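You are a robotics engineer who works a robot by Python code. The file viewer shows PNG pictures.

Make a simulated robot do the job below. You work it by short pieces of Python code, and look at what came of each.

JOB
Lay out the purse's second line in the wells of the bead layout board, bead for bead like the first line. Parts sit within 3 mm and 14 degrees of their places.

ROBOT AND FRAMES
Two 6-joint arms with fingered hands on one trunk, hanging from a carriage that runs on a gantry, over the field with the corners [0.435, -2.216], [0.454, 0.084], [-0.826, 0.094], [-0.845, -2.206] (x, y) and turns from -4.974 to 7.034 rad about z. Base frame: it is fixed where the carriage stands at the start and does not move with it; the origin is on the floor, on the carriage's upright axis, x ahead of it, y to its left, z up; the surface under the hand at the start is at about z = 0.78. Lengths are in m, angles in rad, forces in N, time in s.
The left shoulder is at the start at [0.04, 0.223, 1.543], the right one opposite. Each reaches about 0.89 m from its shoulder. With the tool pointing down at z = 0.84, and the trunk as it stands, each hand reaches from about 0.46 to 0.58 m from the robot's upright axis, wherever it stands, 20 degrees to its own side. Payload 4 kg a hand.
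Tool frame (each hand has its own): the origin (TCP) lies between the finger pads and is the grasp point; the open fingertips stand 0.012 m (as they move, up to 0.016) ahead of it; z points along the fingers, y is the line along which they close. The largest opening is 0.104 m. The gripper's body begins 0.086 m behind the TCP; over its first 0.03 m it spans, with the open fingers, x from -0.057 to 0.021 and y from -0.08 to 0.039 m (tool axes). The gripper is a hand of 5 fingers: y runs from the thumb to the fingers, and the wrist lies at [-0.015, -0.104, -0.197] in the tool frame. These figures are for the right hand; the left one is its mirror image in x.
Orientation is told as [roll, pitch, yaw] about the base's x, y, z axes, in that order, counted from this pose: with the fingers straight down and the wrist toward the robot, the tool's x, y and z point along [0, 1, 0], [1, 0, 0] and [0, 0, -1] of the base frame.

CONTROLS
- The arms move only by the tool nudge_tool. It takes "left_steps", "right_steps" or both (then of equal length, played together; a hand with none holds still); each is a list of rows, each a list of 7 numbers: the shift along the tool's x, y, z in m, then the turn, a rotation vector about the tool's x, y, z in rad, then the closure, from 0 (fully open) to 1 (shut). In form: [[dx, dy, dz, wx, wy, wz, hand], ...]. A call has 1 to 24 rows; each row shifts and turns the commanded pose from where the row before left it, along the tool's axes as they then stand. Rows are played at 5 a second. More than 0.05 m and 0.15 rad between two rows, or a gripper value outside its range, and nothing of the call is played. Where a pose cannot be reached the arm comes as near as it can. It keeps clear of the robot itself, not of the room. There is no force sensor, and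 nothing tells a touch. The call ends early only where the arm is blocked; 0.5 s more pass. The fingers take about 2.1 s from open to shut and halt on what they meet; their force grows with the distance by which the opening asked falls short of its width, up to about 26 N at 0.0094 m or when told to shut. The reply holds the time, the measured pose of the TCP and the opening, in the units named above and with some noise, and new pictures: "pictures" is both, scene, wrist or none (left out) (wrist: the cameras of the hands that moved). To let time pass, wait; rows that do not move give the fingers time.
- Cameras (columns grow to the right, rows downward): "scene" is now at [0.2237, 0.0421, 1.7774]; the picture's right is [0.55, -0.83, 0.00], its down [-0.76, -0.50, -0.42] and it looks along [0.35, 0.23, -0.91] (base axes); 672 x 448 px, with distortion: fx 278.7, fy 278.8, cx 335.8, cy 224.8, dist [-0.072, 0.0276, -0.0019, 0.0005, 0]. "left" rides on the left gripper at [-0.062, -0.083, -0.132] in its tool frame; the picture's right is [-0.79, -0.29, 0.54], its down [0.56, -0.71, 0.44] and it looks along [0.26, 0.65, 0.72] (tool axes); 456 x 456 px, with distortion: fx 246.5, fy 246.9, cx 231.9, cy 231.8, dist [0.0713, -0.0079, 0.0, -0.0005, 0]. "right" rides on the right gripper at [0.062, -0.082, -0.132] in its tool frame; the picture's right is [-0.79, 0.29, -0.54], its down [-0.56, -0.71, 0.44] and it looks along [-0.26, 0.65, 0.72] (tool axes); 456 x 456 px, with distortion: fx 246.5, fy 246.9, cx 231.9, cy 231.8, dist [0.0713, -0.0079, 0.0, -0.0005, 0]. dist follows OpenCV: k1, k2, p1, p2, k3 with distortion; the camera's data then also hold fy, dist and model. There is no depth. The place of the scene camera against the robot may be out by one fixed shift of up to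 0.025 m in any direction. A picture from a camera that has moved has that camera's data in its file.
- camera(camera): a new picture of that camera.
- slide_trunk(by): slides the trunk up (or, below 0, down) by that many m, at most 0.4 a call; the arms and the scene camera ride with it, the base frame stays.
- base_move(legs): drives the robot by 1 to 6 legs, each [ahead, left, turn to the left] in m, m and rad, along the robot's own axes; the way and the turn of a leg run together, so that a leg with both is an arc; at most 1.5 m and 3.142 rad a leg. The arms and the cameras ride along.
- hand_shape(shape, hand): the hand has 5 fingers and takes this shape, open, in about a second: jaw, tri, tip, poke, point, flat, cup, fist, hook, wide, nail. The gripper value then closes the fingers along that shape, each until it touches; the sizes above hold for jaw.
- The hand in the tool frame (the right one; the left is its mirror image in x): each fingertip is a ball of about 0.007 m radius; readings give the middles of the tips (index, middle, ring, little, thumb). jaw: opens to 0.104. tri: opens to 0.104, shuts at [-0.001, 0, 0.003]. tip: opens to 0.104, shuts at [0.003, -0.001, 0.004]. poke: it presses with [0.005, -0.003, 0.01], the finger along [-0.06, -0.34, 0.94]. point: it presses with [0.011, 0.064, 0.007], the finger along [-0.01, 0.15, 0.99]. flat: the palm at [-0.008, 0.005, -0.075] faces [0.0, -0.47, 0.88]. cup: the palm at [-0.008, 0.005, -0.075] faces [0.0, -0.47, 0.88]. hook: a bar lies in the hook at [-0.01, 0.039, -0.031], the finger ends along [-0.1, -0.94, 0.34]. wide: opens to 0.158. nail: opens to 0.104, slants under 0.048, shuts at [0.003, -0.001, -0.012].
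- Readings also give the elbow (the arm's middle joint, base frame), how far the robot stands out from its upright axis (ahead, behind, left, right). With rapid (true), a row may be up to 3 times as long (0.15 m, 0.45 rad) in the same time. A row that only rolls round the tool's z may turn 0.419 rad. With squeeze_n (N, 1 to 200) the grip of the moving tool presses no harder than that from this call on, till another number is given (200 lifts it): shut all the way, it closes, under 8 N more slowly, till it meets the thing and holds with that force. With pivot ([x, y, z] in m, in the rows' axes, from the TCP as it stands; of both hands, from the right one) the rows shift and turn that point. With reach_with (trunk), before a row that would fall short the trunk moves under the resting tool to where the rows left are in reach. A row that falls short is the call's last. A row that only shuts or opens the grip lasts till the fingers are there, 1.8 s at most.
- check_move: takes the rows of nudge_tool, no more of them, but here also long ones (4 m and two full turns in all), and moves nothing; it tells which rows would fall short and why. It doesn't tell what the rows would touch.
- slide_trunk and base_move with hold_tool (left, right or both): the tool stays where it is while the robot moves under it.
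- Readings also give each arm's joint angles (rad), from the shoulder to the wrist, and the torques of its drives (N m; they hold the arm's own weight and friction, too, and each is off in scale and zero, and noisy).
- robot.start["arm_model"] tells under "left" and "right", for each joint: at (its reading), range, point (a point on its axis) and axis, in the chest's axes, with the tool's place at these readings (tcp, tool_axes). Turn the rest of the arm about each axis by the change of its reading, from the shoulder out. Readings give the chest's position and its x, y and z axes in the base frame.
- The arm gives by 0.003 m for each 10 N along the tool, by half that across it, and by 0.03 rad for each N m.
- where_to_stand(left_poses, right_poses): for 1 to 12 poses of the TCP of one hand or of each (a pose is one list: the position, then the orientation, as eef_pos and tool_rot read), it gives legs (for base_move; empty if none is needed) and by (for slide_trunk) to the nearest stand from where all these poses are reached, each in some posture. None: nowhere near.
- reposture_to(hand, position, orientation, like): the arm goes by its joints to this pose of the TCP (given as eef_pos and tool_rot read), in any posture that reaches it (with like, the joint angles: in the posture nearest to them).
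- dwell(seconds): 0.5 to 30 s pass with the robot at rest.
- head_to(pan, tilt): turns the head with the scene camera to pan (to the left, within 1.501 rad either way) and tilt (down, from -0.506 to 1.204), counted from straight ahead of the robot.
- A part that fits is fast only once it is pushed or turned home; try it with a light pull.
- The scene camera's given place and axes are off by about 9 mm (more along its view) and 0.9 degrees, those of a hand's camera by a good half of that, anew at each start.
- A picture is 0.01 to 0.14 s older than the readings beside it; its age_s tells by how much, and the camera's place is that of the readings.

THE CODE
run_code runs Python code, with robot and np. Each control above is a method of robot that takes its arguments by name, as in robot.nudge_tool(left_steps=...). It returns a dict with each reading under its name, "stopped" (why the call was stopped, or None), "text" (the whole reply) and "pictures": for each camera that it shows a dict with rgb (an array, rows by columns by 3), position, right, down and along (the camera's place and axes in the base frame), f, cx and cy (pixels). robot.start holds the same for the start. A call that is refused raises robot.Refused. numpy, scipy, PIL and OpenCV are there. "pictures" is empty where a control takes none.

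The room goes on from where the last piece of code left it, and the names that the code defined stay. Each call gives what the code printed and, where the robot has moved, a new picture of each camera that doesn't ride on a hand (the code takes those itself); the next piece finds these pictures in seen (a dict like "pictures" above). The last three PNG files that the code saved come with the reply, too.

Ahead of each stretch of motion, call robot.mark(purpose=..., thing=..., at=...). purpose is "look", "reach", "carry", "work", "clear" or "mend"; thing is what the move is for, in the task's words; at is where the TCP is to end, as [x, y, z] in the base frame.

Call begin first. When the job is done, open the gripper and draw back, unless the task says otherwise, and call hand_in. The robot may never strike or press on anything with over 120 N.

Request:
begin()

```text
The code runs in /workdir/runs/start0.
clock: 0.0
left_eef_pos: [0.4622, 0.3854, 1.0323]
left_tool_rot: [0.0, 0.0, -0.001]
left_width: 0.1036
left_shape: jaw
left_fingertips: [[-0.0107, 0.0585, 0.0031], [0.0098, 0.0598, 0.0033], [0.0305, 0.0593, 0.0003], [0.055, 0.0547, -0.0182], [0.0001, -0.0597, 0.0019]]
left_joint angles: [-0.086, 0.38, 0.0, 1.773, 0.328, -1.03, 0.087]
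left_joint torques: [7.73, 7.63, 0.14, 6.25, -1.03, 0.75, 0.14]
left_elbow: [0.0428, 0.3507, 1.222]
right_eef_pos: [0.6212, -0.0415, 0.9859]
right_tool_rot: [-0.006, -0.001, -0.006]
right_width: 0.1038
right_shape: jaw
right_fingertips: [[0.0114, 0.0588, 0.0029], [-0.0094, 0.059, 0.0038], [-0.0306, 0.0581, 0.0004], [-0.0544, 0.0549, -0.0185], [0.0006, -0.059, 0.0024]]
right_joint angles: [0.485, -0.195, 0.0, 0.951, 2.861, 0.806, -2.976]
right_joint torques: [15.14, -4.45, -0.99, 6.48, 0.55, -0.89, 0.05]
right_elbow: [0.2215, -0.1561, 1.2592]
trunk travel left (down, up): [-0.716, 0.084]
robot x, y, heading: [0.0005, 0.0019, 0.002]
stands out: [0.697, 0.094, 0.448, 0.288]
chest position: [0.0006, 0.0004, 1.5431]
chest axes: [[1.0, 0.0, 0.0], [0.0, 1.0, 0.0], [0.0, 0.0, 1.0]]
head pan, tilt: [0.585, 1.138]
at 0 s; pictures: scene
```

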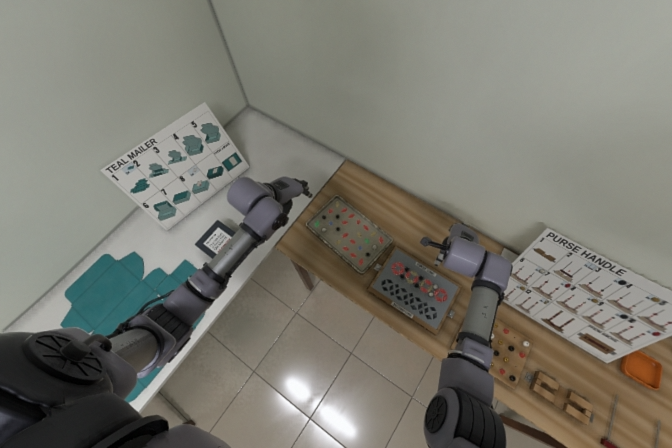

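```python
from PIL import Image
import cv2
print(robot.start.keys())
print(robot.start["arm_model"])
def save(p,name,scale=1,crop=None):
    im=Image.fromarray(np.asarray(p['rgb']).astype(np.uint8))
    if crop: im=im.crop(crop)
    if scale!=1: im=im.resize((int(im.width*scale),int(im.height*scale)),Image.BICUBIC)
    im.save(name)
S=robot.camera(camera='scene')['pictures']['scene']
print({k:v for k,v in S.items() if k!='rgb'})
save(S,'s.png',5,(290,180,480,350))
R=robot.camera(camera='right')['pictures']['right']
L=robot.camera(camera='left')['pictures']['left']
print({k:v for k,v in R.items() if k!='rgb'})
save(R,'r.png',2);save(L,'l.png',2)
```

```text
dict_keys(['stopped', 'text', 'clock', 'left_eef_pos', 'left_tool_rot', 'left_width', 'left_shape', 'left_fingertips', 'left_joint angles', 'left_joint torques', 'left_elbow', 'right_eef_pos', 'right_tool_rot', 'right_width', 'right_shape', 'right_fingertips', 'right_joint angles', 'right_joint torques', 'right_elbow', 'trunk travel left (down, up)', 'robot x, y, heading', 'stands out', 'chest position', 'chest axes', 'head pan, tilt', 'pictures', 'arm_model'])
{'left': {'at': [-0.085, 0.38013, 0.0, 1.77308, 0.32847, -1.02922, 0.08709], 'range': [[-1.15192, 2.96706], [-0.40143, 2.56563], [0.0, 0.0], [0.03491, 2.51327], [-2.86234, 2.86234], [-2.00713, 2.00713], [-3.00197, 3.00197]], 'point': [[0.04, 0.1523, 0.0], [0.04, 0.223, 0.0], [0.0319, 0.2613, -0.0955], [0.043, 0.3507, -0.321], [0.1448, 0.3543, -0.3388], [0.3575, 0.401, -0.3139], [0.3906, 0.401, -0.3578]], 'axis': [[0.0, -1.0, 0.0], [0.9964, 0.0, -0.0849], [0.0, 0.0, 0.0], [-0.0315, -0.9286, -0.3698], [-0.9919, 0.0745, -0.1027], [-0.0695, -0.9962, -0.0522], [-0.6023, 0.0002, 0.7983]], 'slides': [False, False, False, False, False, False, False], 'tcp': [0.462, 0.386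, -0.5111], 'tool_axes': [[0.0001, 1.0, -0.0002], [1.0, -0.0001, 0.0006], [0.0006, -0.0002, -1.0]]}, 'right': {'at': [0.48538, -0.19495, 0.0, 0.95068, 2.8599, 0.80547, -2.97596], 'range': [[-1.15192, 2.96706], [-0.40143, 2.56563], [0.0, 0.0], [0.03491, 2.51327], [-2.86234, 2.86234], [-2.00713, 2.00713], [-3.00197, 3.00197]], 'point': [[0.04, -0.1524, 0.0], [0.04, -0.223, 0.0], [0.0872, -0.203, -0.0896], [0.2243, -0.1563, -0.2845], [0.3174, -0.1404, -0.3264], [0.5166, -0.055, -0.3593], [0.5497, -0.0556, -0.4032]], 'axis': [[0.0, -1.0, 0.0], [-0.8845, 0.0, -0.4665], [0.0, 0.0, 0.0], [0.0904, -0.981, -0.1714], [0.9858, 0.1126, -0.1247], [-0.1262, 0.9862, -0.107], [0.6029, -0.0094, -0.7978]], 'slides': [False, False, False, False, False, False, False], 'tcp': [0.6213, -0.0421, -0.5565], 'tool_axes': [[0.0055, 1.0, -0.0077], [1.0, -0.0055, 0.0014], [0.0013, -0.0077, -1.0]]}}
{'position': array([0.2237, 0.0421, 1.7774]), 'right': array([ 0.5519, -0.8339,  0.    ]), 'down': array([-0.7569, -0.501 , -0.4196]), 'along': array([ 0.3499,  0.2316, -0.9077]), 'f': 278.7, 'cx': 335.8, 'cy': 224.8, 'fy': 278.8, 'dist': array([-0.072 ,  0.0276, -0.0019,  0.0005,  0.    ]), 'model': 'radial', 'age_s': 0.106}
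{'position': array([0.539 , 0.0195, 1.118 ]), 'right': array([ 0.2853, -0.7861,  0.5483]), 'down': array([-0.7091, -0.558 , -0.4311]), 'along': array([ 0.6448, -0.2658, -0.7166]), 'f': 246.5, 'cx': 231.9, 'cy': 231.8, 'fy': 246.9, 'dist': array([ 0.0713, -0.0079,  0.    , -0.0005,  0.    ]), 'model': 'radial', 'age_s': 0.126}
at 0 s; pictures: s.png, r.png, l.png
```

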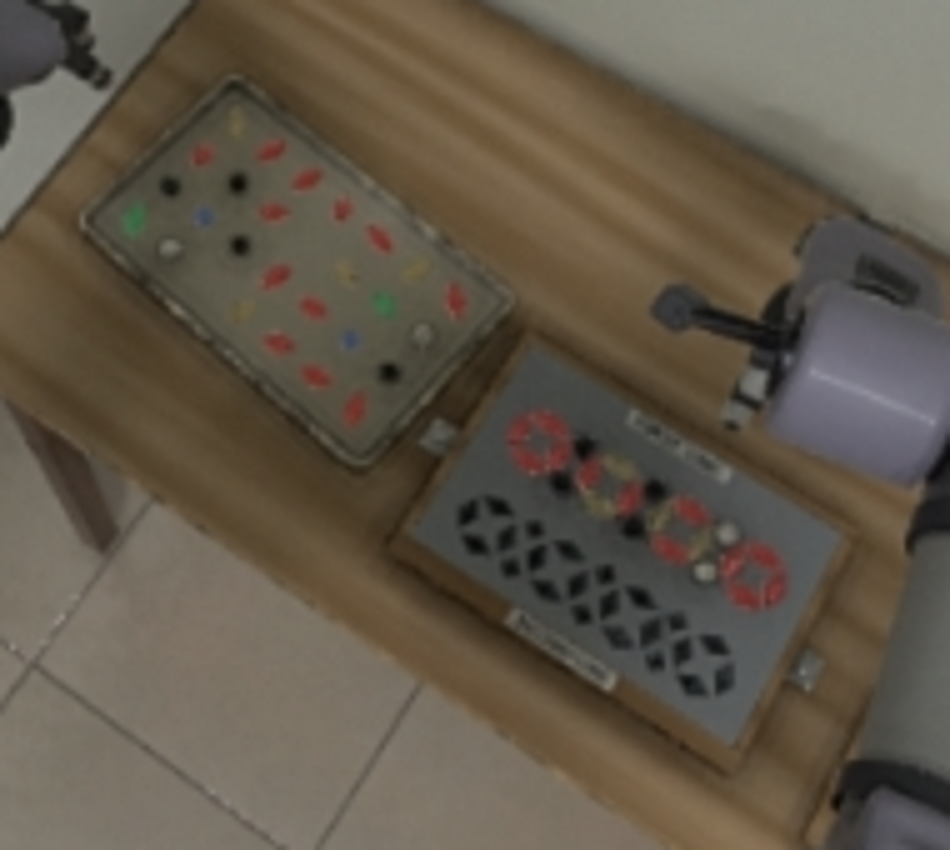

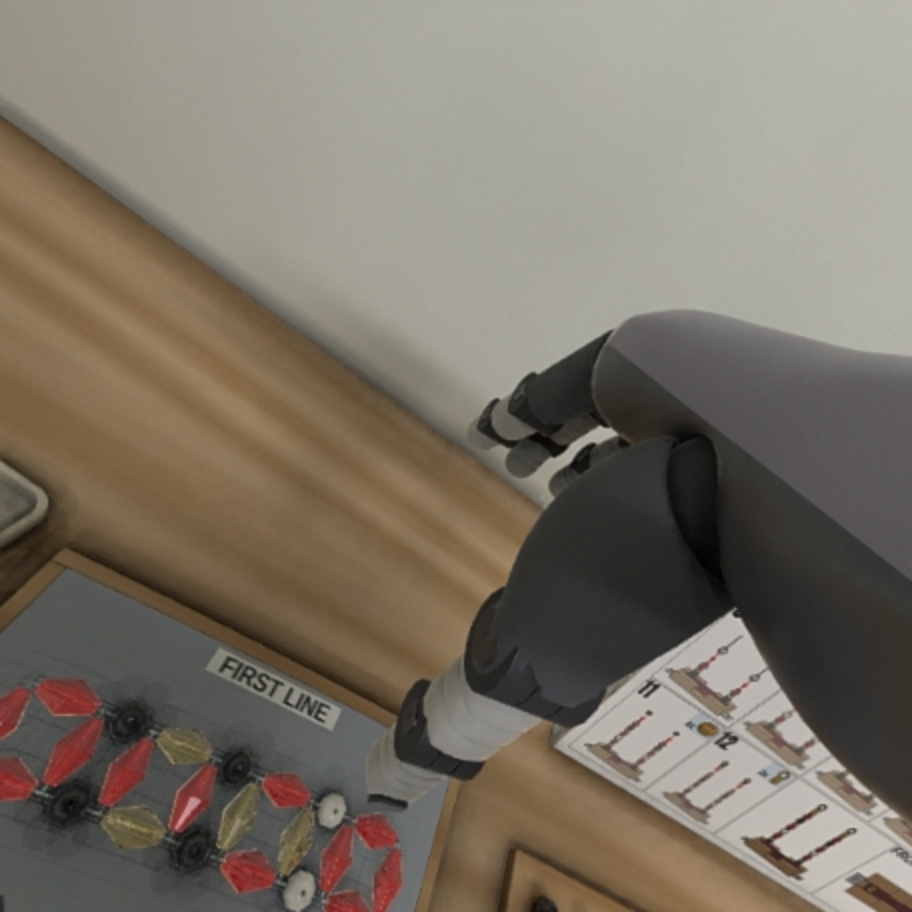

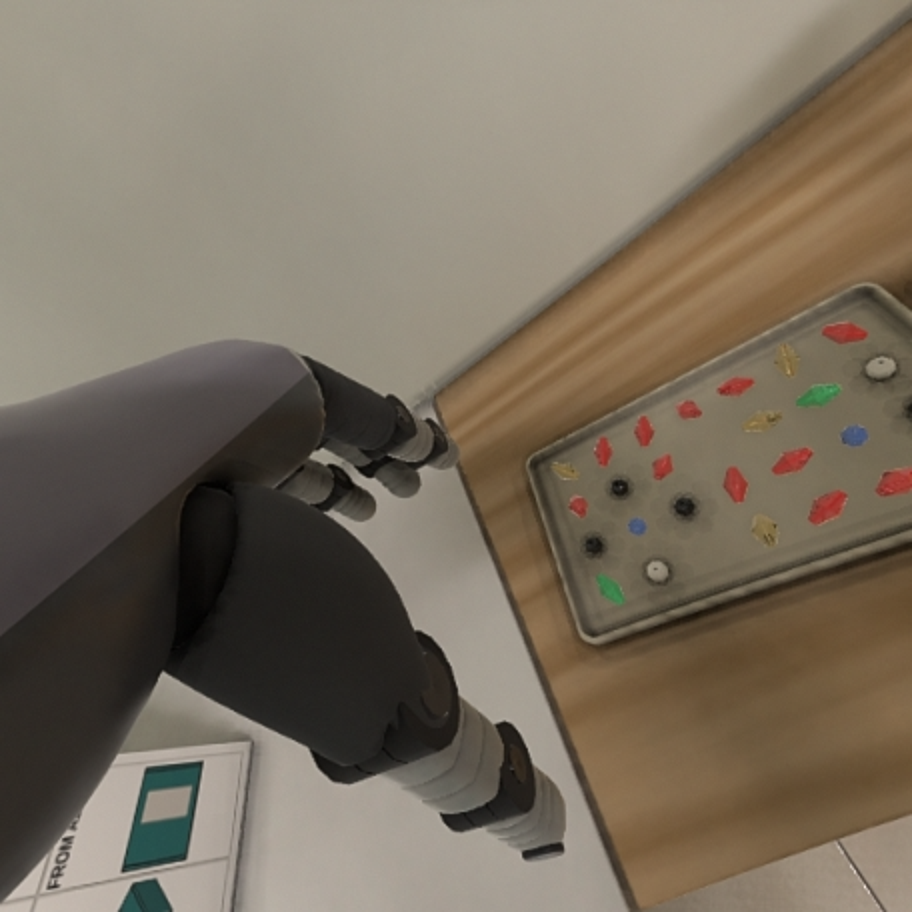

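```python
from scipy.spatial.transform import Rotation as Rot
np.set_printoptions(precision=4,suppress=True,linewidth=160)
def KD(p):
    return np.array([[p['f'],0,p['cx']],[0,p['fy'],p['cy']],[0,0,1.]]),np.array(p['dist'],float)
def camR(p):
    M=np.array([p['right'],p['down'],p['along']],float)
    u,s,vt=np.linalg.svd(M); return u@vt
def proj(p,P):
    P=np.atleast_2d(np.asarray(P,float)); K,D=KD(p)
    q=(P-np.array(p['position']))@camR(p).T
    x=q[:,0]/q[:,2];y=q[:,1]/q[:,2];r2=x*x+y*y
    k1,k2,p1,p2,k3=D
    f=1+k1*r2+k2*r2*r2+k3*r2**3
    xd=x*f+2*p1*x*y+p2*(r2+2*x*x); yd=y*f+p1*(r2+2*y*y)+2*p2*x*y
    return np.stack([K[0,0]*xd+K[0,2],K[1,1]*yd+K[1,2]],1)
def ray(p,uv):
    K,D=KD(p); uv=np.atleast_2d(np.asarray(uv,float))
    n=cv2.undistortPointsIter(uv.reshape(-1,1,2),K,D,None,None,(cv2.TERM_CRITERIA_COUNT|cv2.TERM_CRITERIA_EPS,50,1e-9)).reshape(-1,2)
    d=np.c_[n,np.ones(len(n))]@camR(p)
    return d/np.linalg.norm(d,axis=1,keepdims=True)
def onz(p,uv,z):
    d=ray(p,uv);o=np.array(p['position'])
    return o+d*((z-o[2])/d[:,2])[:,None]
def ortho(p,z,xr,yr,res=0.0005,name=None,grid=0.02):
    # picture up=+x, right=-y
    xs=np.arange(xr[1],xr[0],-res);ys=np.arange(yr[1],yr[0],-res)
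    X,Y=np.meshgrid(xs,ys,indexing='ij')
    uv=proj(p,np.c_[X.ravel(),Y.ravel(),np.full(X.size,z)]).reshape(X.shape+(2,)).astype(np.float32)
    im=cv2.remap(np.asarray(p['rgb']).astype(np.uint8),uv[...,0],uv[...,1],cv2.INTER_CUBIC)
    if name:
        o=im.copy()
        if grid:
            for x in np.arange(np.ceil(xr[0]/grid)*grid,xr[1],grid):
                r=int(round((xr[1]-x)/res)); cv2.line(o,(0,r),(8,r),(255,255,0),1); cv2.putText(o,'%.2f'%x,(10,r+4),0,0.4,(255,255,0),1)
            for y in np.arange(np.ceil(yr[0]/grid)*grid,yr[1],grid):
                c=int(round((yr[1]-y)/res)); cv2.line(o,(c,0),(c,8),(255,255,0),1); cv2.putText(o,'%.2f'%y,(c-14,20),0,0.35,(255,255,0),1)
        Image.fromarray(o).save(name)
    return im
Ss=[robot.camera(camera='scene')['pictures']['scene'] for i in range(8)]
Sa=dict(Ss[0]);Sa['rgb']=np.mean([s['rgb'] for s in Ss],0)
ortho(Sa,0.79,(0.3,0.72),(-0.25,0.42),0.0006,'s.png')
ortho(R,0.79,(0.3,0.72),(-0.25,0.42),0.0006,'r.png')
ortho(L,0.79,(0.3,0.72),(-0.25,0.42),0.0006,'l.png')
print({k:v for k,v in L.items() if k!='rgb'})
```

```text
{'position': array([0.3772, 0.3243, 1.1639]), 'right': array([-0.2893, -0.7881, -0.5433]), 'down': array([-0.7049,  0.5594, -0.436 ]), 'along': array([ 0.6476,  0.2568, -0.7175]), 'f': 246.5, 'cx': 231.9, 'cy': 231.8, 'fy': 246.9, 'dist': array([ 0.0713, -0.0079,  0.    , -0.0005,  0.    ]), 'model': 'radial', 'age_s': 0.133}
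at 0 s; pictures: s.png, r.png, l.png
```

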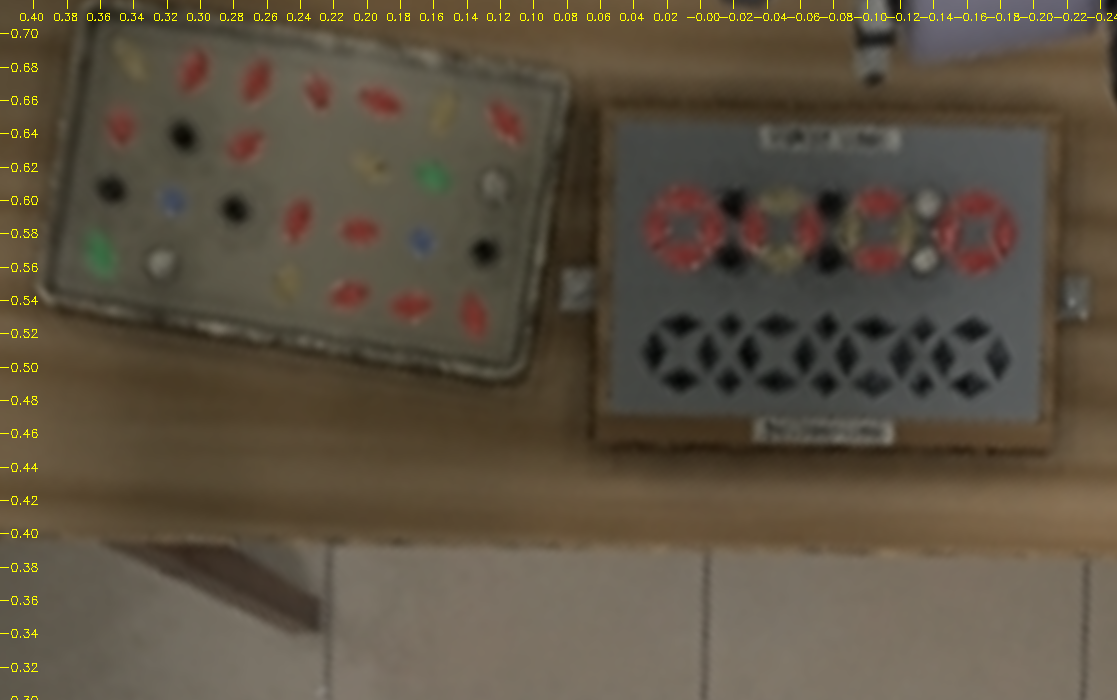

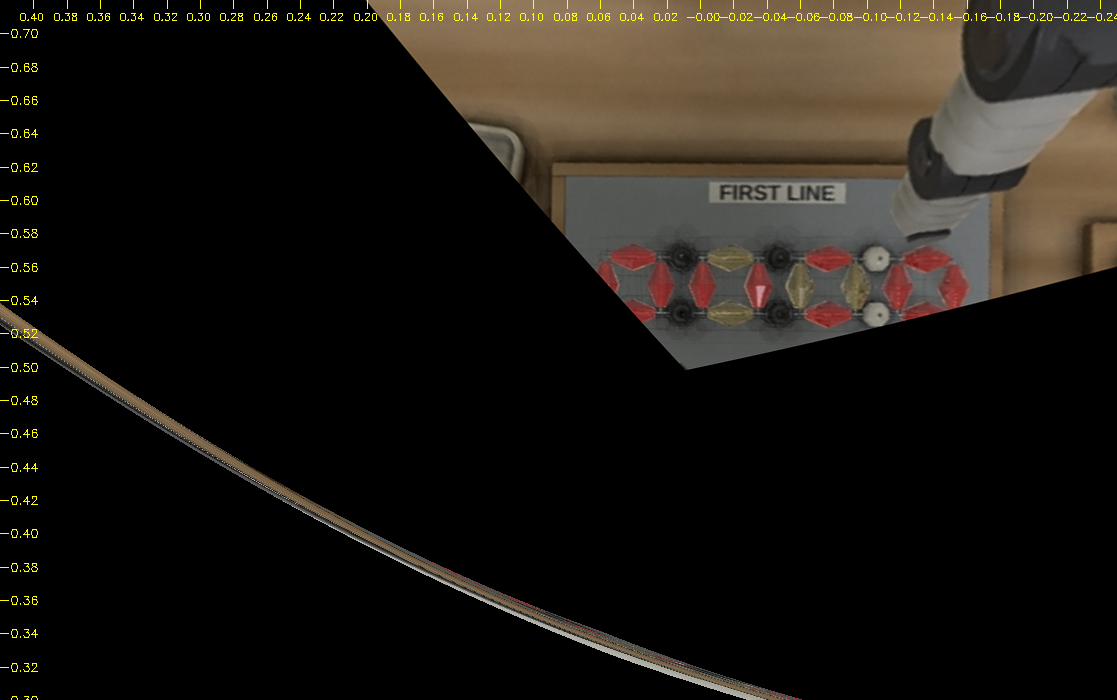

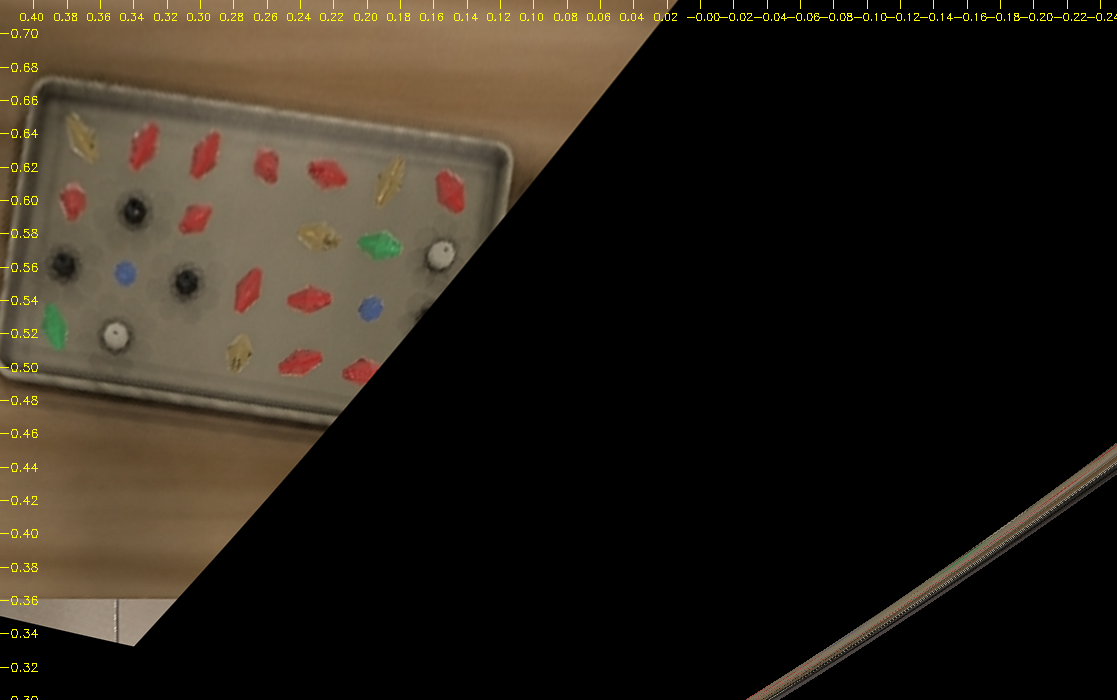

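```python
def avg(cam,n=8):
    ps=[robot.camera(camera=cam)['pictures'][cam] for i in range(n)]
    a=dict(ps[-1]);a['rgb']=np.mean([s['rgb'] for s in ps],0)
    for k in ['position','right','down','along']: a[k]=np.mean([s[k] for s in ps],0)
    return a
R0=avg('right',12);L0=avg('left',12)
save(R0,'r.png',5,(0,310,220,456))
save(L0,'l.png',5,(255,135,456,330))
save(Sa,'s.png',5,(490,220,672,420))
```

```text
at 0 s; pictures: r.png, l.png, s.png
```

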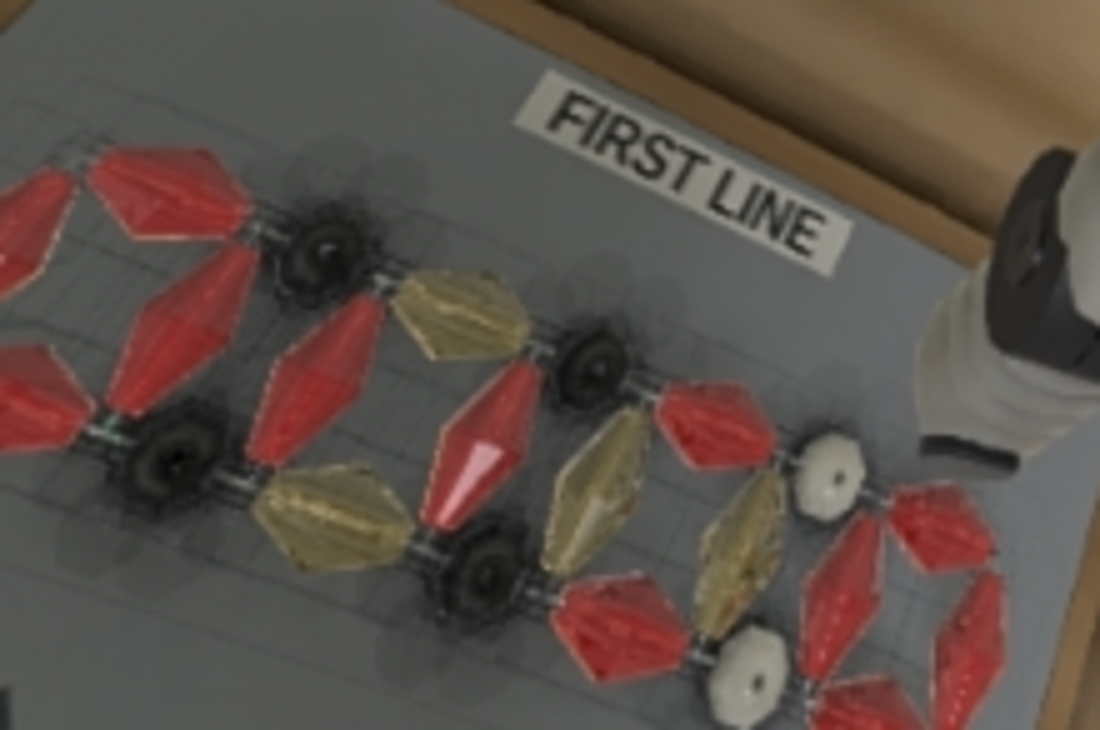

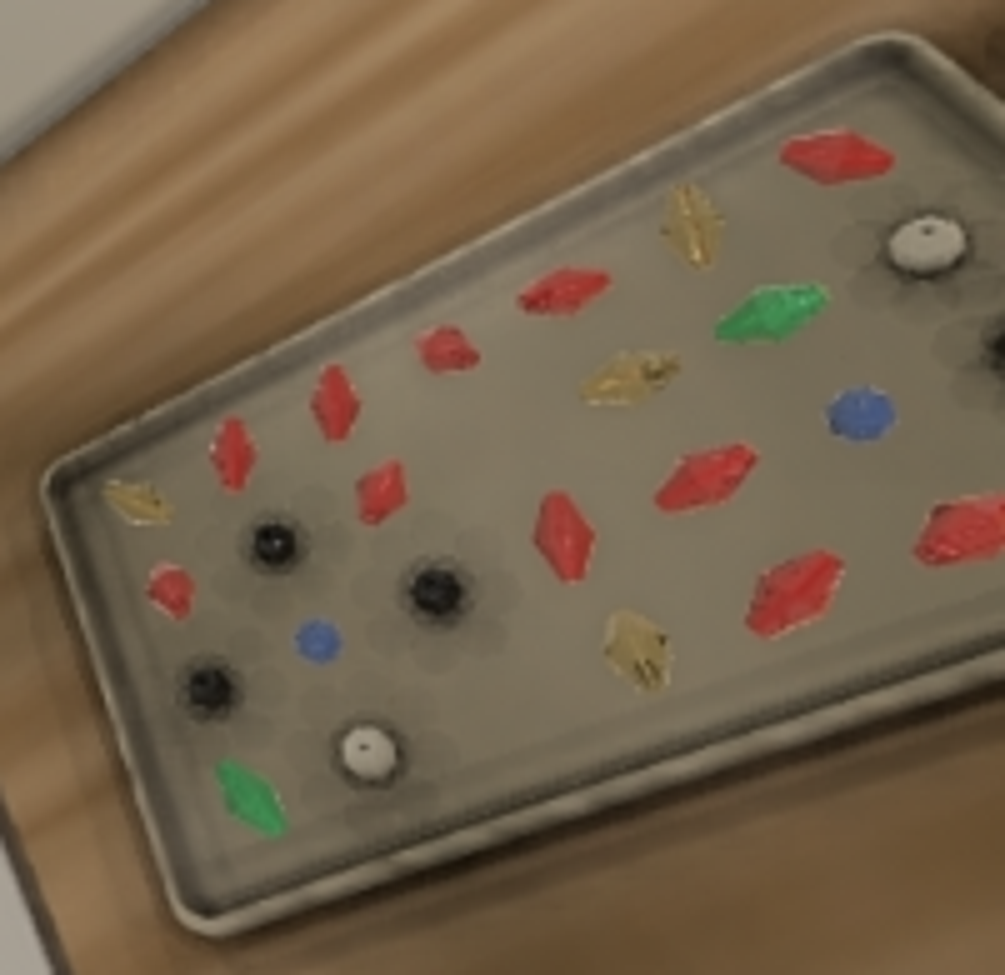

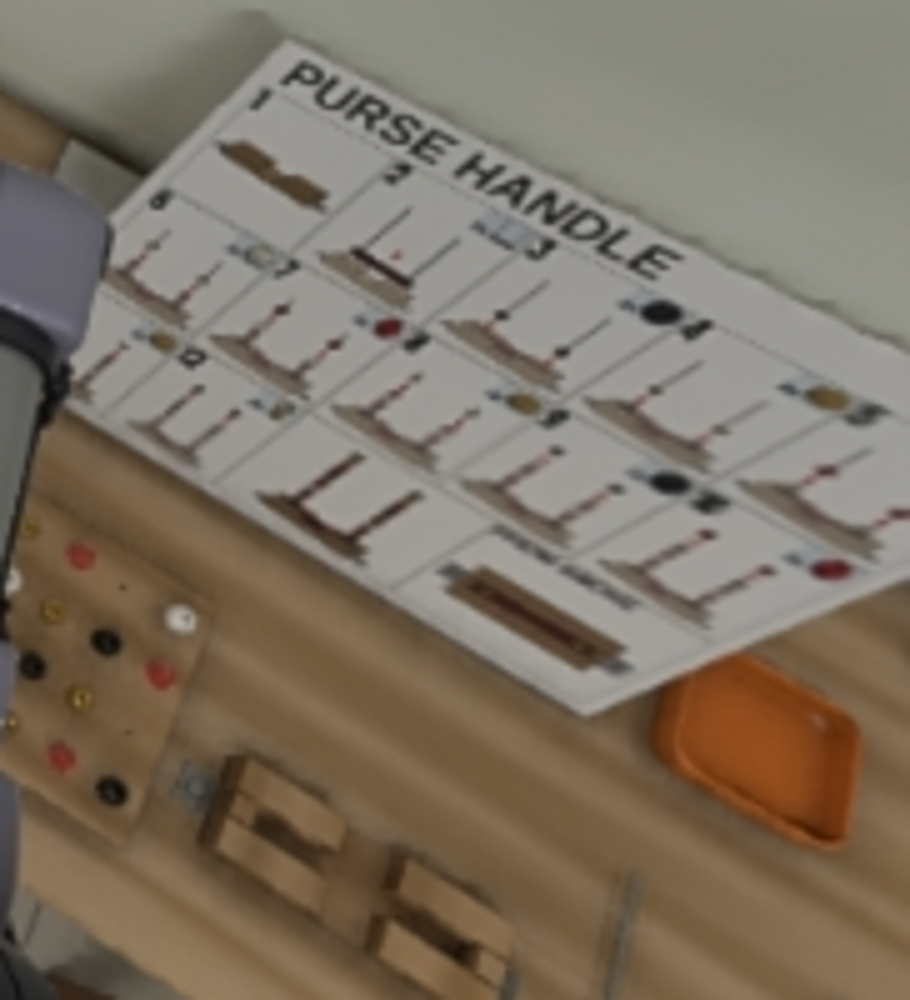

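```python
from scipy.optimize import least_squares
AM=robot.start['arm_model']
R_DOWN=np.array([[0,1,0],[1,0,0],[0,0,-1.]]).T  # columns = tool axes
def rpy2R(r): return Rot.from_euler('xyz',r).as_matrix()@R_DOWN
def R2rpy(M): return Rot.from_matrix(M@R_DOWN.T).as_euler('xyz')
IDX=[0,1,3,4,5,6]
def rodr(a,t):
    Kx=np.array([[0,-a[2],a[1]],[a[2],0,-a[0]],[-a[1],a[0],0]])
    return np.eye(3)+np.sin(t)*Kx+(1-np.cos(t))*Kx@Kx
def fk(h,q,jac=False):
    m=AM[h];M=np.eye(3);t=np.zeros(3);pts=[];axs=[]
    for i in IDX:
        a=np.array(m['axis'][i]);a=a/np.linalg.norm(a);p=np.array(m['point'][i])
        pts.append(M@p+t);axs.append(M@a)
        Ri=rodr(a,q[i]-m['at'][i]); t=t+M@(p-Ri@p); M=M@Ri
    P=M@np.array(m['tcp'])+t; T=M@np.array(m['tool_axes']).T
    if jac:
        J=np.array([np.r_[np.cross(a,P-p),a] for a,p in zip(axs,pts)]).T
        return P,T,J,np.array(pts)
    return P,T
def ik(h,P,T,q0,it=60):
    q=np.array(q0,float);rg=np.array(AM[h]['range'])
    for k in range(it):
        p,t,J,pts=fk(h,q,True)
        e=np.r_[P-p,Rot.from_matrix(T@t.T).as_rotvec()]
        if np.linalg.norm(e)<1e-5: break
        W=np.diag([1,1,1,.3,.3,.3]);Jw=W@J
        dq=np.linalg.solve(Jw.T@Jw+1e-5*np.eye(6),Jw.T@W@e)
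        s=np.abs(dq).max()
        if s>0.3:dq*=0.3/s
        q[IDX]+=dq; q=np.clip(q,rg[:,0],rg[:,1])
    return q,np.linalg.norm(e[:3])+0.2*np.linalg.norm(e[3:])
def yawrange(h,Pw,base,hz,q0):
    bx,by,bh=base;Rb=rodr(np.array([0,0,1.]),bh)
    P=Rb.T@(np.array(Pw)-np.array([bx,by,hz]))
    q,e=ik(h,P,Rb.T@rpy2R([0,0,0]),q0)
    if e>1e-3: return None
    out=[]
    for sg in(-1,1):
        qq=q.copy();last=0
        for a in range(10,181,10):
            q2,e=ik(h,P,Rb.T@rpy2R([0,0,sg*np.radians(a)]),qq,20)
            if e>1e-3 or np.abs(q2-qq).max()>0.6: break
            qq=q2;last=a
        out.append(sg*last)
    return out
qL=robot.start['left_joint angles'];qR=robot.start['right_joint angles']
pts=[(0.635,0.37,0.8),(0.52,0.35,0.8),(0.605,0.15,0.8),(0.495,0.165,0.8),(0.475,0.06,0.82),(0.475,-0.155,0.82)]
import time;t0=time.time()
for base in [(0,0,0),(0,-0.1,0),(0,-0.2,0),(0.08,-0.15,0),(-0.08,-0.15,0)]:
  for hz in [1.54,1.44,1.34]:
    print('L',base,hz,[yawrange('left',p,base,hz,qL) for p in pts])
print(time.time()-t0)
```

```text
L (0, 0, 0) 1.54 [None, None, None, [-20, 20], [0, 30], None]
L (0, 0, 0) 1.44 [None, [-60, 100], [-40, 30], [-100, 90], None, None]
L (0, 0, 0) 1.34 [[-30, 70], [-100, 140], [-80, 70], [-170, 40], None, None]
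L (0, -0.1, 0) 1.54 [None, None, None, [-30, 0], [-60, 50], None]
L (0, -0.1, 0) 1.44 [None, [-30, 90], [-30, 40], [-90, 110], [-120, 120], None]
L (0, -0.1, 0) 1.34 [[-10, 60], [-70, 130], [-70, 90], [-170, 160], [-130, 10], None]
L (0, -0.2, 0) 1.54 [None, None, None, [0, 0], [-50, 70], [-10, 20]]
L (0, -0.2, 0) 1.44 [None, None, [-10, 40], [-70, 110], [-110, 130], None]
L (0, -0.2, 0) 1.34 [None, [-30, 110], [-50, 90], [-120, 160], [-120, 140], None]
L (0.08, -0.15, 0) 1.54 [None, None, None, [-60, 90], [-100, 110], [-10, 10]]
L (0.08, -0.15, 0) 1.44 [None, [-40, 120], [-70, 90], [-150, 170], [-170, 160], None]
L (0.08, -0.15, 0) 1.34 [[-30, 100], [-90, 170], [-110, 140], [-120, 140], [-110, 30], None]
L (-0.08, -0.15, 0) 1.54 [None, None, None, None, None, None]
L (-0.08, -0.15, 0) 1.44 [None, None, None, [-40, 60], [-70, 80], None]
L (-0.08, -0.15, 0) 1.34 [None, [-20, 80], [-20, 40], [-80, 110], [-110, 120], None]
2.542006015777588
at 0 s; pictures: none, as the robot has not moved
```

```python
# analytic-ish feasibility through numeric IK with margins
beads0=[('gold',.637,.371,27),('red',.633,.333,-20),('red',.627,.296,-25),('red',.621,.260,20),('red',.616,.223,70),('gold',.611,.186,-22),('red',.605,.149,25),
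('red',.598,.376,0),('red',.589,.302,-45),('gold',.578,.229,80),('red',.546,.271,-22),('red',.540,.234,90),('gold',.508,.276,-15),('red',.503,.239,-72),('red',.497,.202,90),('red',.492,.165,25)]
def margin(h,q):
    rg=np.array(AM[h]['range']);m=np.minimum(q-rg[:,0],rg[:,1]-q)[IDX]
    m[2]=min(m[2],q[3]-0.45)   # not stretched
    return min(m.min(),abs(q[5])-0.25)
qL=np.array(qL);qR=np.array(qR)
seed={'left':qL,'right':np.array([-0.086,0.38,0,1.773,-0.328,-1.03,-0.087])}
print(fk('right',seed['right']))
def reach(h,Pw,yaw,base,hz,q0=None):
    bx,by,bh=base;Rb=rodr(np.array([0,0,1.]),bh)
    P=Rb.T@(np.array(Pw)-np.array([bx,by,hz]))
    q=seed[h] if q0 is None else q0
    q,e=ik(h,P,Rb.T@rpy2R([0,0,np.radians(yaw)]),q,25)
    return (margin(h,q) if e<1e-3 else -e*10),q
def score(h,base,hz,sg,verbose=False):
    ms=[]
    for c,x,y,a in [beads0[i] for i in (0,1,2,6,7,8,12,13,15)]:
        ys=[v for v in (a-90,a+90,a-270) if abs(v-sg*40)<=100]
        ms.append(max(reach(h,(x,y,0.8),v,base,hz)[0] for v in ys))
    for y in(0.055,-0.155):
        for v in (0,90*sg):
            ms.append(reach(h,(0.475,y,0.82),v,base,hz)[0])
    if verbose: print(np.round(ms,2))
    return min(ms)
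res=[];t0=time.time()
rng=np.random.default_rng(0)
while time.time()-t0<50:
    h=rng.choice(['left','right']);sg=rng.choice([-1,1])
    if h=='left': base=(rng.uniform(0,0.2),rng.uniform(-0.3,0.08),rng.uniform(-0.9,0.1))
    else: base=(rng.uniform(0,0.2),rng.uniform(-0.05,0.08),rng.uniform(0.3,1.2))
    hz=rng.uniform(1.22,1.48)
    res.append((score(h,base,hz,sg),h,sg,np.round(base,2),round(hz,2)))
res.sort(key=lambda r:-r[0]);print(len(res))
for h in('left','right'):
  for sg in(-1,1):
    for r in [r for r in res if r[1]==h and r[2]==sg][:5]: print(r)
```

```text
(array([ 0.46  , -0.5046, -0.4333]), array([[-0.0591,  0.998 ,  0.0223],
       [ 0.725 ,  0.0583, -0.6863],
       [-0.6863, -0.0244, -0.727 ]]))
715
(np.float64(0.035704086241579336), np.str_('left'), np.int64(-1), array([ 0.06,  0.07, -0.85]), 1.44)
(np.float64(0.00618067124078997), np.str_('left'), np.int64(-1), array([ 0.05,  0.06, -0.88]), 1.38)
(np.float64(-0.0940810693462641), np.str_('left'), np.int64(-1), array([ 0.09,  0.05, -0.88]), 1.47)
(np.float64(-0.39612949420472987), np.str_('left'), np.int64(-1), array([ 0.11, -0.07, -0.69]), 1.41)
(np.float64(-0.5276329233146491), np.str_('left'), np.int64(-1), array([ 0.03,  0.06, -0.71]), 1.43)
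(np.float64(0.14131182336246867), np.str_('left'), np.int64(1), array([ 0.05, -0.06, -0.82]), 1.44)
(np.float64(0.11179657006205418), np.str_('left'), np.int64(1), array([ 0.01, -0.03, -0.88]), 1.42)
(np.float64(0.057472838768929835), np.str_('left'), np.int64(1), array([ 0.  ,  0.03, -0.87]), 1.41)
(np.float64(0.032094050952012454), np.str_('left'), np.int64(1), array([ 0.14, -0.06, -0.87]), 1.46)
(np.float64(0.02402544131015616), np.str_('left'), np.int64(1), array([ 0.11, -0.12, -0.68]), 1.42)
(np.float64(-0.7289056910336587), np.str_('right'), np.int64(-1), array([0.07, 0.07, 0.88]), 1.37)
(np.float64(-0.7537601848853458), np.str_('right'), np.int64(-1), array([0.14, 0.01, 1.07]), 1.41)
(np.float64(-0.7729786007067039), np.str_('right'), np.int64(-1), array([0.14, 0.08, 0.93]), 1.46)
(np.float64(-0.8032336913152229), np.str_('right'), np.int64(-1), array([ 0.14, -0.  ,  1.12]), 1.42)
(np.float64(-0.8446909424402156), np.str_('right'), np.int64(-1), array([0.14, 0.04, 0.89]), 1.4)
(np.float64(0.05309533084585216), np.str_('right'), np.int64(1), array([0.13, 0.06, 0.99]), 1.45)
(np.float64(0.03066912385338494), np.str_('right'), np.int64(1), array([0.16, 0.08, 1.08]), 1.47)
(np.float64(-0.04824613027868144), np.str_('right'), np.int64(1), array([ 0.15, -0.01,  1.14]), 1.44)
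(np.float64(-0.10009224966546157), np.str_('right'), np.int64(1), array([ 0.16, -0.04,  1.08]), 1.43)
(np.float64(-0.26886322455295364), np.str_('right'), np.int64(1), array([ 0.12, -0.04,  0.94]), 1.37)
at 0 s; pictures: none, as the robot has not moved
```

```python
seed['right']=seed['left'].copy(); print(fk('right',seed['right'])[0])
from scipy.optimize import minimize
def score2(h,base,hz,cen,verbose=False):
    ms=[];qq=[]
    for c,x,y,a in beads0:
        if not verbose and (x,y) not in [(b[1],b[2]) for b in [beads0[i] for i in (0,1,2,5,6,7,8,12,13,15)]]: continue
        ys=[v for v in (a-90,a+90,a-270) if abs(v-cen)<=95]
        r=[(reach(h,(x,y,0.8),v,base,hz),v) for v in ys]; r=max(r,key=lambda r:r[0][0])
        ms.append(r[0][0]);qq.append((r[1],r[0][1]))
    for y in(0.055,-0.155):
        for v in (0,90*np.sign(cen)):
            m,q=reach(h,(0.475,y,0.82),v,base,hz);ms.append(m);qq.append((v,q))
    if verbose:
        for m,(v,q) in zip(ms,qq): print(round(m,2),v,np.round(q,2))
    return min(ms)
for cen,x0 in[(40,[0.05,-0.06,-0.82,1.44]),(-40,[0.06,0.06,-0.85,1.44])]:
    f=lambda x:-score2('left',x[:3],x[3],cen)+max(0,x[1]-0.07)*10+max(0,x[0]-0.16)*10
    r=minimize(f,x0,method='Nelder-Mead',options=dict(maxfev=220,initial_simplex=np.array([x0]+[np.array(x0)+d for d in np.diag([0.04,-0.04,-0.15,-0.04])])))
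    print(cen,r.x,r.fun);score2('left',r.x[:3],r.x[3],cen,True)
```

```text
[ 0.4614 -0.3859 -0.5116]
40 [ 0.0394 -0.07   -0.8072  1.4245] -0.17301558738585676
0.17 117 [-0.03  0.75  0.    0.62  0.46 -1.31  2.34]
0.66 70 [-0.49  0.75  0.    1.19  0.2  -1.05  2.14]
0.65 65 [-0.5   0.71  0.    1.28  0.11 -1.09  2.13]
0.46 110 [-0.17  0.65  0.    1.1   0.35 -1.55  2.52]
-0.1 -20 [-0.72  0.76  0.    1.23 -0.26 -0.03  1.36]
0.64 68 [-0.34  0.52  0.    1.39 -0.06 -1.36  2.12]
0.25 115 [-0.02  0.48  0.    1.16  0.21 -1.76  2.65]
0.62 90 [-0.53  0.79  0.    1.16  0.39 -1.16  2.35]
0.42 45 [-0.73  0.72  0.    1.39 -0.08 -0.84  2.1 ]
-0.12 -10 [-0.83  0.8   0.    1.24 -1.06 -0.13  2.38]
0.48 68 [-0.67  0.62  0.    1.53  0.01 -1.23  2.29]
0.1 0 [-0.9   0.7   0.    1.41 -0.7  -0.35  2.07]
0.43 75 [-0.73  0.59  0.    1.6   0.03 -1.3   2.41]
0.23 18 [-0.92  0.59  0.    1.55 -0.52 -0.64  2.04]
0.2 0 [-0.92  0.59  0.    1.54 -0.69 -0.45  1.94]
0.17 115 [-0.37  0.44  0.    1.57  0.23 -1.82  2.83]
0.45 0 [-0.7   0.22  0.    1.8  -0.52 -0.78  1.3 ]
0.18 90 [-0.28  0.11  0.    1.63 -0.33 -1.83  2.38]
0.17 0 [-0.27 -0.23  0.    1.57 -0.81 -0.91  1.08]
0.17 90 [ 0.17 -0.22  0.    1.14 -0.62 -1.83  2.47]
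-40 [ 0.0647  0.07   -0.9143  1.4506] -0.07801674862912827
0.31 -63 [-0.57  0.93  0.    0.85  2.55 -0.68 -1.88]
0.08 -110 [-0.12  0.86  0.    0.53  1.89 -1.26 -2.29]
0.36 -115 [-0.23  0.86  0.    0.81  1.86 -1.19 -2.16]
0.17 -70 [-0.62  0.9   0.    1.31  2.05 -0.42 -1.42]
0.07 -20 [-0.63  0.55  0.    1.39 -0.32 -0.32  1.28]
0.75 -112 [-0.29  0.78  0.    1.2   1.67 -1.02 -1.75]
0.17 -65 [-0.52  0.65  0.    1.54  1.03 -0.42 -0.53]
0.33 -90 [-0.51  0.91  0.    0.78  2.34 -0.97 -2.15]
0.54 45 [-0.61  0.47  0.    1.48 -0.25 -1.08  2.08]
0.21 -10 [-0.7   0.48  0.    1.47 -0.5  -0.46  1.54]
0.53 -112 [-0.62  0.89  0.    1.32  1.95 -0.85 -1.93]
0.35 0 [-0.74  0.39  0.    1.54 -0.59 -0.6   1.68]
0.38 -105 [-0.77  0.89  0.    1.45  2.02 -0.66 -1.88]
0.41 18 [-0.74  0.26  0.    1.6  -0.62 -0.84  1.84]
0.4 0 [-0.74  0.25  0.    1.6  -0.68 -0.65  1.62]
0.08 -65 [-0.76  0.48  0.    1.74  0.66 -0.33 -0.33]
0.32 0 [-0.5  -0.08  0.    1.65 -0.77 -0.84  1.3 ]
0.52 -90 [-0.53  0.39  0.    1.83  0.82 -0.77 -0.81]
0.08 0 [-0.03 -0.32  0.    1.19 -1.04 -0.95  1.39]
0.36 -90 [-0.05 -0.04  0.    1.52  0.42 -0.98 -0.82]
at 0 s; pictures: none, as the robot has not moved
```

```python
def rodrb(a,t):
    Kx=np.array([[0,-a[2],a[1]],[a[2],0,-a[0]],[-a[1],a[0],0]])
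    return np.eye(3)+np.sin(t)[:,None,None]*Kx+(1-np.cos(t))[:,None,None]*(Kx@Kx)
def fkb(h,Q):
    m=AM[h];N=len(Q);M=np.tile(np.eye(3),(N,1,1));t=np.zeros((N,3));pts=[];axs=[]
    for i in IDX:
        a=np.array(m['axis'][i]);a=a/np.linalg.norm(a);p=np.array(m['point'][i])
        pts.append(M@p+t);axs.append(M@a)
        Ri=rodrb(a,Q[:,i]-m['at'][i]); t=t+np.einsum('nij,nj->ni',M,p-Ri@p); M=M@Ri
    P=M@np.array(m['tcp'])+t; T=M@np.array(m['tool_axes']).T
    J=np.stack([np.c_[np.cross(a,P-p),a] for a,p in zip(axs,pts)],2)
    return P,T,J,np.stack(pts,1)
def ikb(h,P,T,Q,it=18):
    Q=Q.copy();W=np.array([1,1,1,.3,.3,.3])
    for k in range(it):
        p,t,J,_=fkb(h,Q)
        e=np.c_[P-p,Rot.from_matrix(T@t.transpose(0,2,1)).as_rotvec()]*W
        Jw=J*W[None,:,None]
        dq=np.linalg.solve(Jw.transpose(0,2,1)@Jw+1e-5*np.eye(6),np.einsum('nij,ni->nj',Jw,e)[...,None])[...,0]
        s=np.maximum(np.abs(dq).max(1)/0.3,1); Q[:,IDX]+=dq/s[:,None]
        Q[:,5]=np.minimum(Q[:,5],-0.02);Q[:,3]=np.maximum(Q[:,3],0.1)
    return Q,np.linalg.norm(e,axis=1)
def marginb(h,Q,e):
    rg=np.array(AM[h]['range']);m=np.minimum(Q-rg[:,0],rg[:,1]-Q)[:,IDX]
    m[:,2]=np.minimum(m[:,2],(Q[:,3]-0.4)*0.6)
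    m=np.minimum(m.min(1),(np.abs(Q[:,5])-0.15)*0.7)
    return np.where(e<1e-3,m,-1)
def evalstands(h,stands,wy):
    T=[];
    for c,x,y,a in beads0:
        a=(a+90)%180-90
        T+= [(x,y,0.8,a-90),(x,y,0.8,a+90)]
    for y in(0.055,-0.155):
        for v in (0,wy): T.append((0.475,y,0.82,v))
    T=np.array(T);n=len(T);S_=np.array(stands);N=len(S_)
    rel=T[None,:,:3]-S_[:,None,[0,1,3]];c=np.cos(S_[:,2])[:,None];s=np.sin(S_[:,2])[:,None]
    P=np.stack([c*rel[...,0]+s*rel[...,1],-s*rel[...,0]+c*rel[...,1],rel[...,2]],-1).reshape(-1,3)
    yaw=(np.radians(T[None,:,3])-S_[:,2][:,None]).ravel()
    TT=rodrb(np.array([0,0,1.]),yaw)@R_DOWN
    Q=np.tile(seed[h],(len(P),1));Q[:,6]+=yaw*(0.9 if h=='left' else -0.9)
    Q,e=ikb(h,P,TT,Q);m=marginb(h,Q,e).reshape(N,n)
    mb=m[:,:32].reshape(N,16,2).max(2)
    return np.minimum(mb.min(1),m[:,32:].min(1)),m,Q.reshape(N,n,7)
t0=time.time();out={}
for wy in(-90,90):
    st=np.c_[rng.uniform(-0.1,0.16,2500),rng.uniform(-0.25,0.075,2500),rng.uniform(-1.3,-0.3,2500),rng.uniform(1.1,1.48,2500)]
    sc,m,Q=evalstands('left',st,wy)
    for rep in range(2):
        top=st[np.argsort(-sc)[:25]]
        st=np.repeat(top,24,0)+rng.normal(size=(600,4))*[0.015,0.02,0.05,0.015];st[::24]=top;st[:,1]=np.minimum(st[:,1],0.075)
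        sc,m,Q=evalstands('left',st,wy)
    o=np.argsort(-sc)[:6];print(wy,time.time()-t0);print(np.c_[st[o],sc[o]]);print(np.round(m[o[0]],2))
```

```text
-90 10.604317903518677
[[-0.086   0.0641 -0.8033  1.3138  0.1838]
 [-0.0779  0.075  -0.8189  1.3292  0.1837]
 [-0.0791  0.075  -0.8184  1.3221  0.1821]
 [-0.0879  0.0748 -0.8008  1.3181  0.1816]
 [-0.0841  0.075  -0.8035  1.3112  0.1726]
 [-0.0554  0.075  -0.8477  1.342   0.1694]]
[ 0.2   0.01 -1.    0.5  -1.    0.51  0.47  0.2   0.32 -1.    0.26  0.35  0.45  0.13  0.03  0.38 -1.    0.7   0.38 -0.23  0.47  0.32 -0.02  0.49  0.53  0.22
  0.2   0.54 -0.01  0.54  0.18 -0.17  0.6   0.61  0.19  0.54]
90 21.056581258773804
[[ 0.0129  0.0124 -0.7987  1.4256  0.1214]
 [ 0.0002  0.0073 -0.7803  1.4057  0.1194]
 [ 0.0104  0.0315 -0.8218  1.4238  0.1183]
 [ 0.0177  0.0482 -0.8876  1.4282  0.1171]
 [ 0.0114  0.0072 -0.8019  1.4099  0.1168]
 [ 0.0354  0.048  -0.8796  1.4386  0.1134]]
[-1.    0.13 -1.    0.47 -1.    0.51  0.39  0.33  0.13 -1.    0.3   0.51  0.29  0.26 -1.    0.47 -1.    0.61  0.19 -0.31  0.41  0.62  0.26  0.28  0.52  0.54
  0.45  0.45  0.26  0.34  0.15  0.11  0.47  0.17  0.12  0.15]
at 0 s; pictures: none, as the robot has not moved
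```

```python
rs=[robot.camera(camera='left') for i in range(6)]
print(rs[0].keys()); print(rs[0]['text'][:1500])
for r in rs: print(r['pictures']['left']['position'],r['pictures']['left']['along'],r.get('left_eef_pos'))
def tri(obs):
    A=np.zeros((3,3));b=np.zeros(3)
    for p,uv in obs:
        d=ray(p,uv)[0];M=np.eye(3)-np.outer(d,d);A+=M;b+=M@np.array(p['position'])
    X=np.linalg.solve(A,b)
    return X,[np.round(proj(p,X)[0]-uv,1) for p,uv in obs]
print('poster low-left',onz(R0,[(277,372)],0.78),onz(Sa,[(504,299),(607,362),(547,228)],0.78))
print('poster top-left ray',[onz(Sa,[(547,228)],z) for z in (0.85,0.9,0.95,1.0)])
print('wall foot',onz(R0,[(0,55),(270,252)],0.78),onz(L0,[(219,200),(455,10)],0.78))
# right arm joint path
q0=qR.copy();q1=qR.copy();q1[0]=0.0;q1[3]=1.9;q1[1]=0.0;q1[4]=2.75;q1[6]=-2.85
for s in np.linspace(0,1,6):
    q=q0+(q1-q0)*s;P,T,J,pp=fk('right',q,True);print(P+[0,0,1.543],R2rpy(T),pp[2]+[0,0,1.543])
```

```text
dict_keys(['stopped', 'text', 'taken', 'pictures'])
taken
[0.3772 0.3243 1.1639] [ 0.6476  0.2568 -0.7175] None
[0.3772 0.3243 1.1639] [ 0.6476  0.2568 -0.7175] None
[0.3772 0.3243 1.1639] [ 0.6476  0.2568 -0.7175] None
[0.3772 0.3243 1.1639] [ 0.6476  0.2568 -0.7175] None
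[0.3772 0.3243 1.1639] [ 0.6476  0.2568 -0.7175] None
[0.3772 0.3243 1.1639] [ 0.6476  0.2568 -0.7175] None
poster low-left [[ 0.6581 -0.2627  0.78  ]] [[ 0.6961 -0.3707  0.78  ]
 [ 0.6848 -0.7379  0.78  ]
 [ 1.0673 -0.4256  0.78  ]]
poster top-left ray [array([[ 1.0081, -0.3928,  0.85  ]]), array([[ 0.9658, -0.3693,  0.9   ]]), array([[ 0.9235, -0.3459,  0.95  ]]), array([[ 0.8812, -0.3225,  1.    ]])]
wall foot [[ 0.8616  0.3144  0.78  ]
 [ 0.8586 -0.1997  0.78  ]] [[ 0.8341  0.4614  0.78  ]
 [ 0.8465 -0.0863  0.78  ]]
[ 0.6211 -0.0419  0.9864] [-0.0066 -0.0007 -0.0057] [ 0.2242 -0.1563  1.2584]
[ 0.6217 -0.083   1.0015] [-0.0303 -0.0944 -0.0686] [ 0.1967 -0.1695  1.2398]
[ 0.6155 -0.1221  1.0229] [-0.054  -0.1917 -0.1205] [ 0.1671 -0.1828  1.2243]
[ 0.6029 -0.1575  1.0506] [-0.077  -0.2921 -0.1603] [ 0.1359 -0.1962  1.2122]
[ 0.5845 -0.1875  1.0845] [-0.099  -0.3951 -0.1875] [ 0.1034 -0.2095  1.2037]
[ 0.5609 -0.2109  1.124 ] [-0.1195 -0.4999 -0.2019] [ 0.0703 -0.223   1.1989]
at 0 s; pictures: none, as the robot has not moved
```

```python
def rows_from(P0,T0,poses):
    rows=[];P=np.array(P0,float);T=np.array(T0)
    for p,t,c in poses:
        rows.append([*(T.T@(p-P)),*Rot.from_matrix(T.T@t).as_rotvec(),float(c)]);P=np.array(p,float);T=t
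    return [[float(v) for v in r] for r in rows]
LOG=[]
def show(r,h='left'):
    print('t',r['clock'],'stopped',r['stopped'],'pos',r[h+'_eef_pos'],'rot',np.round(np.degrees(r[h+'_tool_rot']),1),'w',r[h+'_width'],'q',r[h+'_joint angles'])
robot.mark(purpose='reach',thing='beads in the tray',at=[0.462,0.385,1.032])
r=robot.hand_shape(shape='nail',hand='left');print(r['text'])
ss=[(1-np.cos(np.pi*k/9))/2 for k in range(1,10)]
P0,T0=fk('right',q0)
rr=rows_from(P0,T0,[(*fk('right',q0+(q1-q0)*s),0.0) for s in ss])
lr=[[0,0,0,0,0,0,0.75*(k+1)/9] for k in range(9)]
robot.mark(purpose='clear',thing='idle right hand, away from the table',at=[0.561,-0.211,1.124])
r=robot.nudge_tool(left_steps=lr,right_steps=rr);print(r['text'])
L1=avg('left',6);save(L1,'l.png',2)
```

```text
clock: 0.9
left_eef_pos: [0.4622, 0.3855, 1.0325]
left_tool_rot: [0.0, 0.0, -0.001]
left_width: 0.0991
left_shape: nail
left_fingertips: [[-0.0109, 0.0572, 0.0029], [0.0098, -0.0029, -0.0434], [0.0255, -0.0083, -0.05], [0.0426, -0.0107, -0.055], [0.0001, -0.0597, 0.0019]]
left_joint angles: [-0.086, 0.38, 0.0, 1.773, 0.328, -1.03, 0.087]
left_joint torques: [7.73, 7.07, 0.07, 6.11, -0.95, 0.73, 0.12]
left_elbow: [0.0428, 0.3507, 1.222]
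right_eef_pos: [0.6212, -0.0416, 0.9858]
right_tool_rot: [-0.006, -0.001, -0.006]
right_width: 0.1038
right_shape: jaw
right_fingertips: [[0.0114, 0.0588, 0.0029], [-0.0094, 0.059, 0.0038], [-0.0306, 0.0581, 0.0004], [-0.0544, 0.0549, -0.0185], [0.0006, -0.059, 0.0024]]
right_joint angles: [0.485, -0.195, 0.0, 0.951, 2.861, 0.806, -2.976]
right_joint torques: [15.41, -4.41, -0.98, 6.38, 0.51, -0.89, 0.06]
right_elbow: [0.2215, -0.1561, 1.2592]
trunk travel left (down, up): [-0.716, 0.084]
robot x, y, heading: [0.0005, 0.0019, 0.002]
stands out: [0.697, 0.094, 0.448, 0.288]
chest position: [0.0006, 0.0004, 1.5431]
chest axes: [[1.0, 0.0, 0.0], [0.0, 1.0, 0.0], [0.0, 0.0, 1.0]]
head pan, tilt: [0.585, 1.138]
clock: 3.2
left_eef_pos: [0.4623, 0.3855, 1.0324]
left_tool_rot: [0.0, 0.0, -0.001]
left_width: 0.0314
left_shape: nail
left_fingertips: [[-0.0084, 0.0201, -0.0104], [0.0099, -0.0042, -0.0465], [0.0263, -0.0067, -0.0545], [0.0417, -0.0084, -0.0626], [-0.001, -0.0232, -0.0132]]
left_joint angles: [-0.086, 0.38, 0.0, 1.773, 0.328, -1.03, 0.087]
left_joint torques: [7.57, 7.07, 0.18, 6.46, -1.07, 0.66, 0.16]
left_elbow: [0.0428, 0.3507, 1.222]
right_eef_pos: [0.5606, -0.2104, 1.1239]
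right_tool_rot: [-0.116, -0.502, -0.204]
right_width: 0.1034
right_shape: jaw
right_fingertips: [[0.0114, 0.0588, 0.0029], [-0.0094, 0.059, 0.0038], [-0.0306, 0.0581, 0.0004], [-0.0544, 0.0549, -0.0185], [0.0006, -0.059, 0.0024]]
right_joint angles: [0.002, 0.002, 0.0, 1.901, 2.752, 0.808, -2.848]
right_joint torques: [9.05, -0.23, -1.07, 6.58, 0.14, -1.03, 0.03]
right_elbow: [0.0696, -0.2233, 1.2005]
left joints allow a turn about the tool's z of: [2.094, -2.443]
right joints allow a turn about the tool's z of: [0.349, 0.0]
trunk travel left (down, up): [-0.716, 0.084]
robot x, y, heading: [0.0005, 0.0019, 0.002]
stands out: [0.627, 0.094, 0.448, 0.279]
chest position: [0.0006, 0.0004, 1.5431]
chest axes: [[1.0, 0.0, 0.0], [0.0, 1.0, 0.0], [0.0, 0.0, 1.0]]
head pan, tilt: [0.585, 1.138]
at 3 s; pictures: scene, l.png
```

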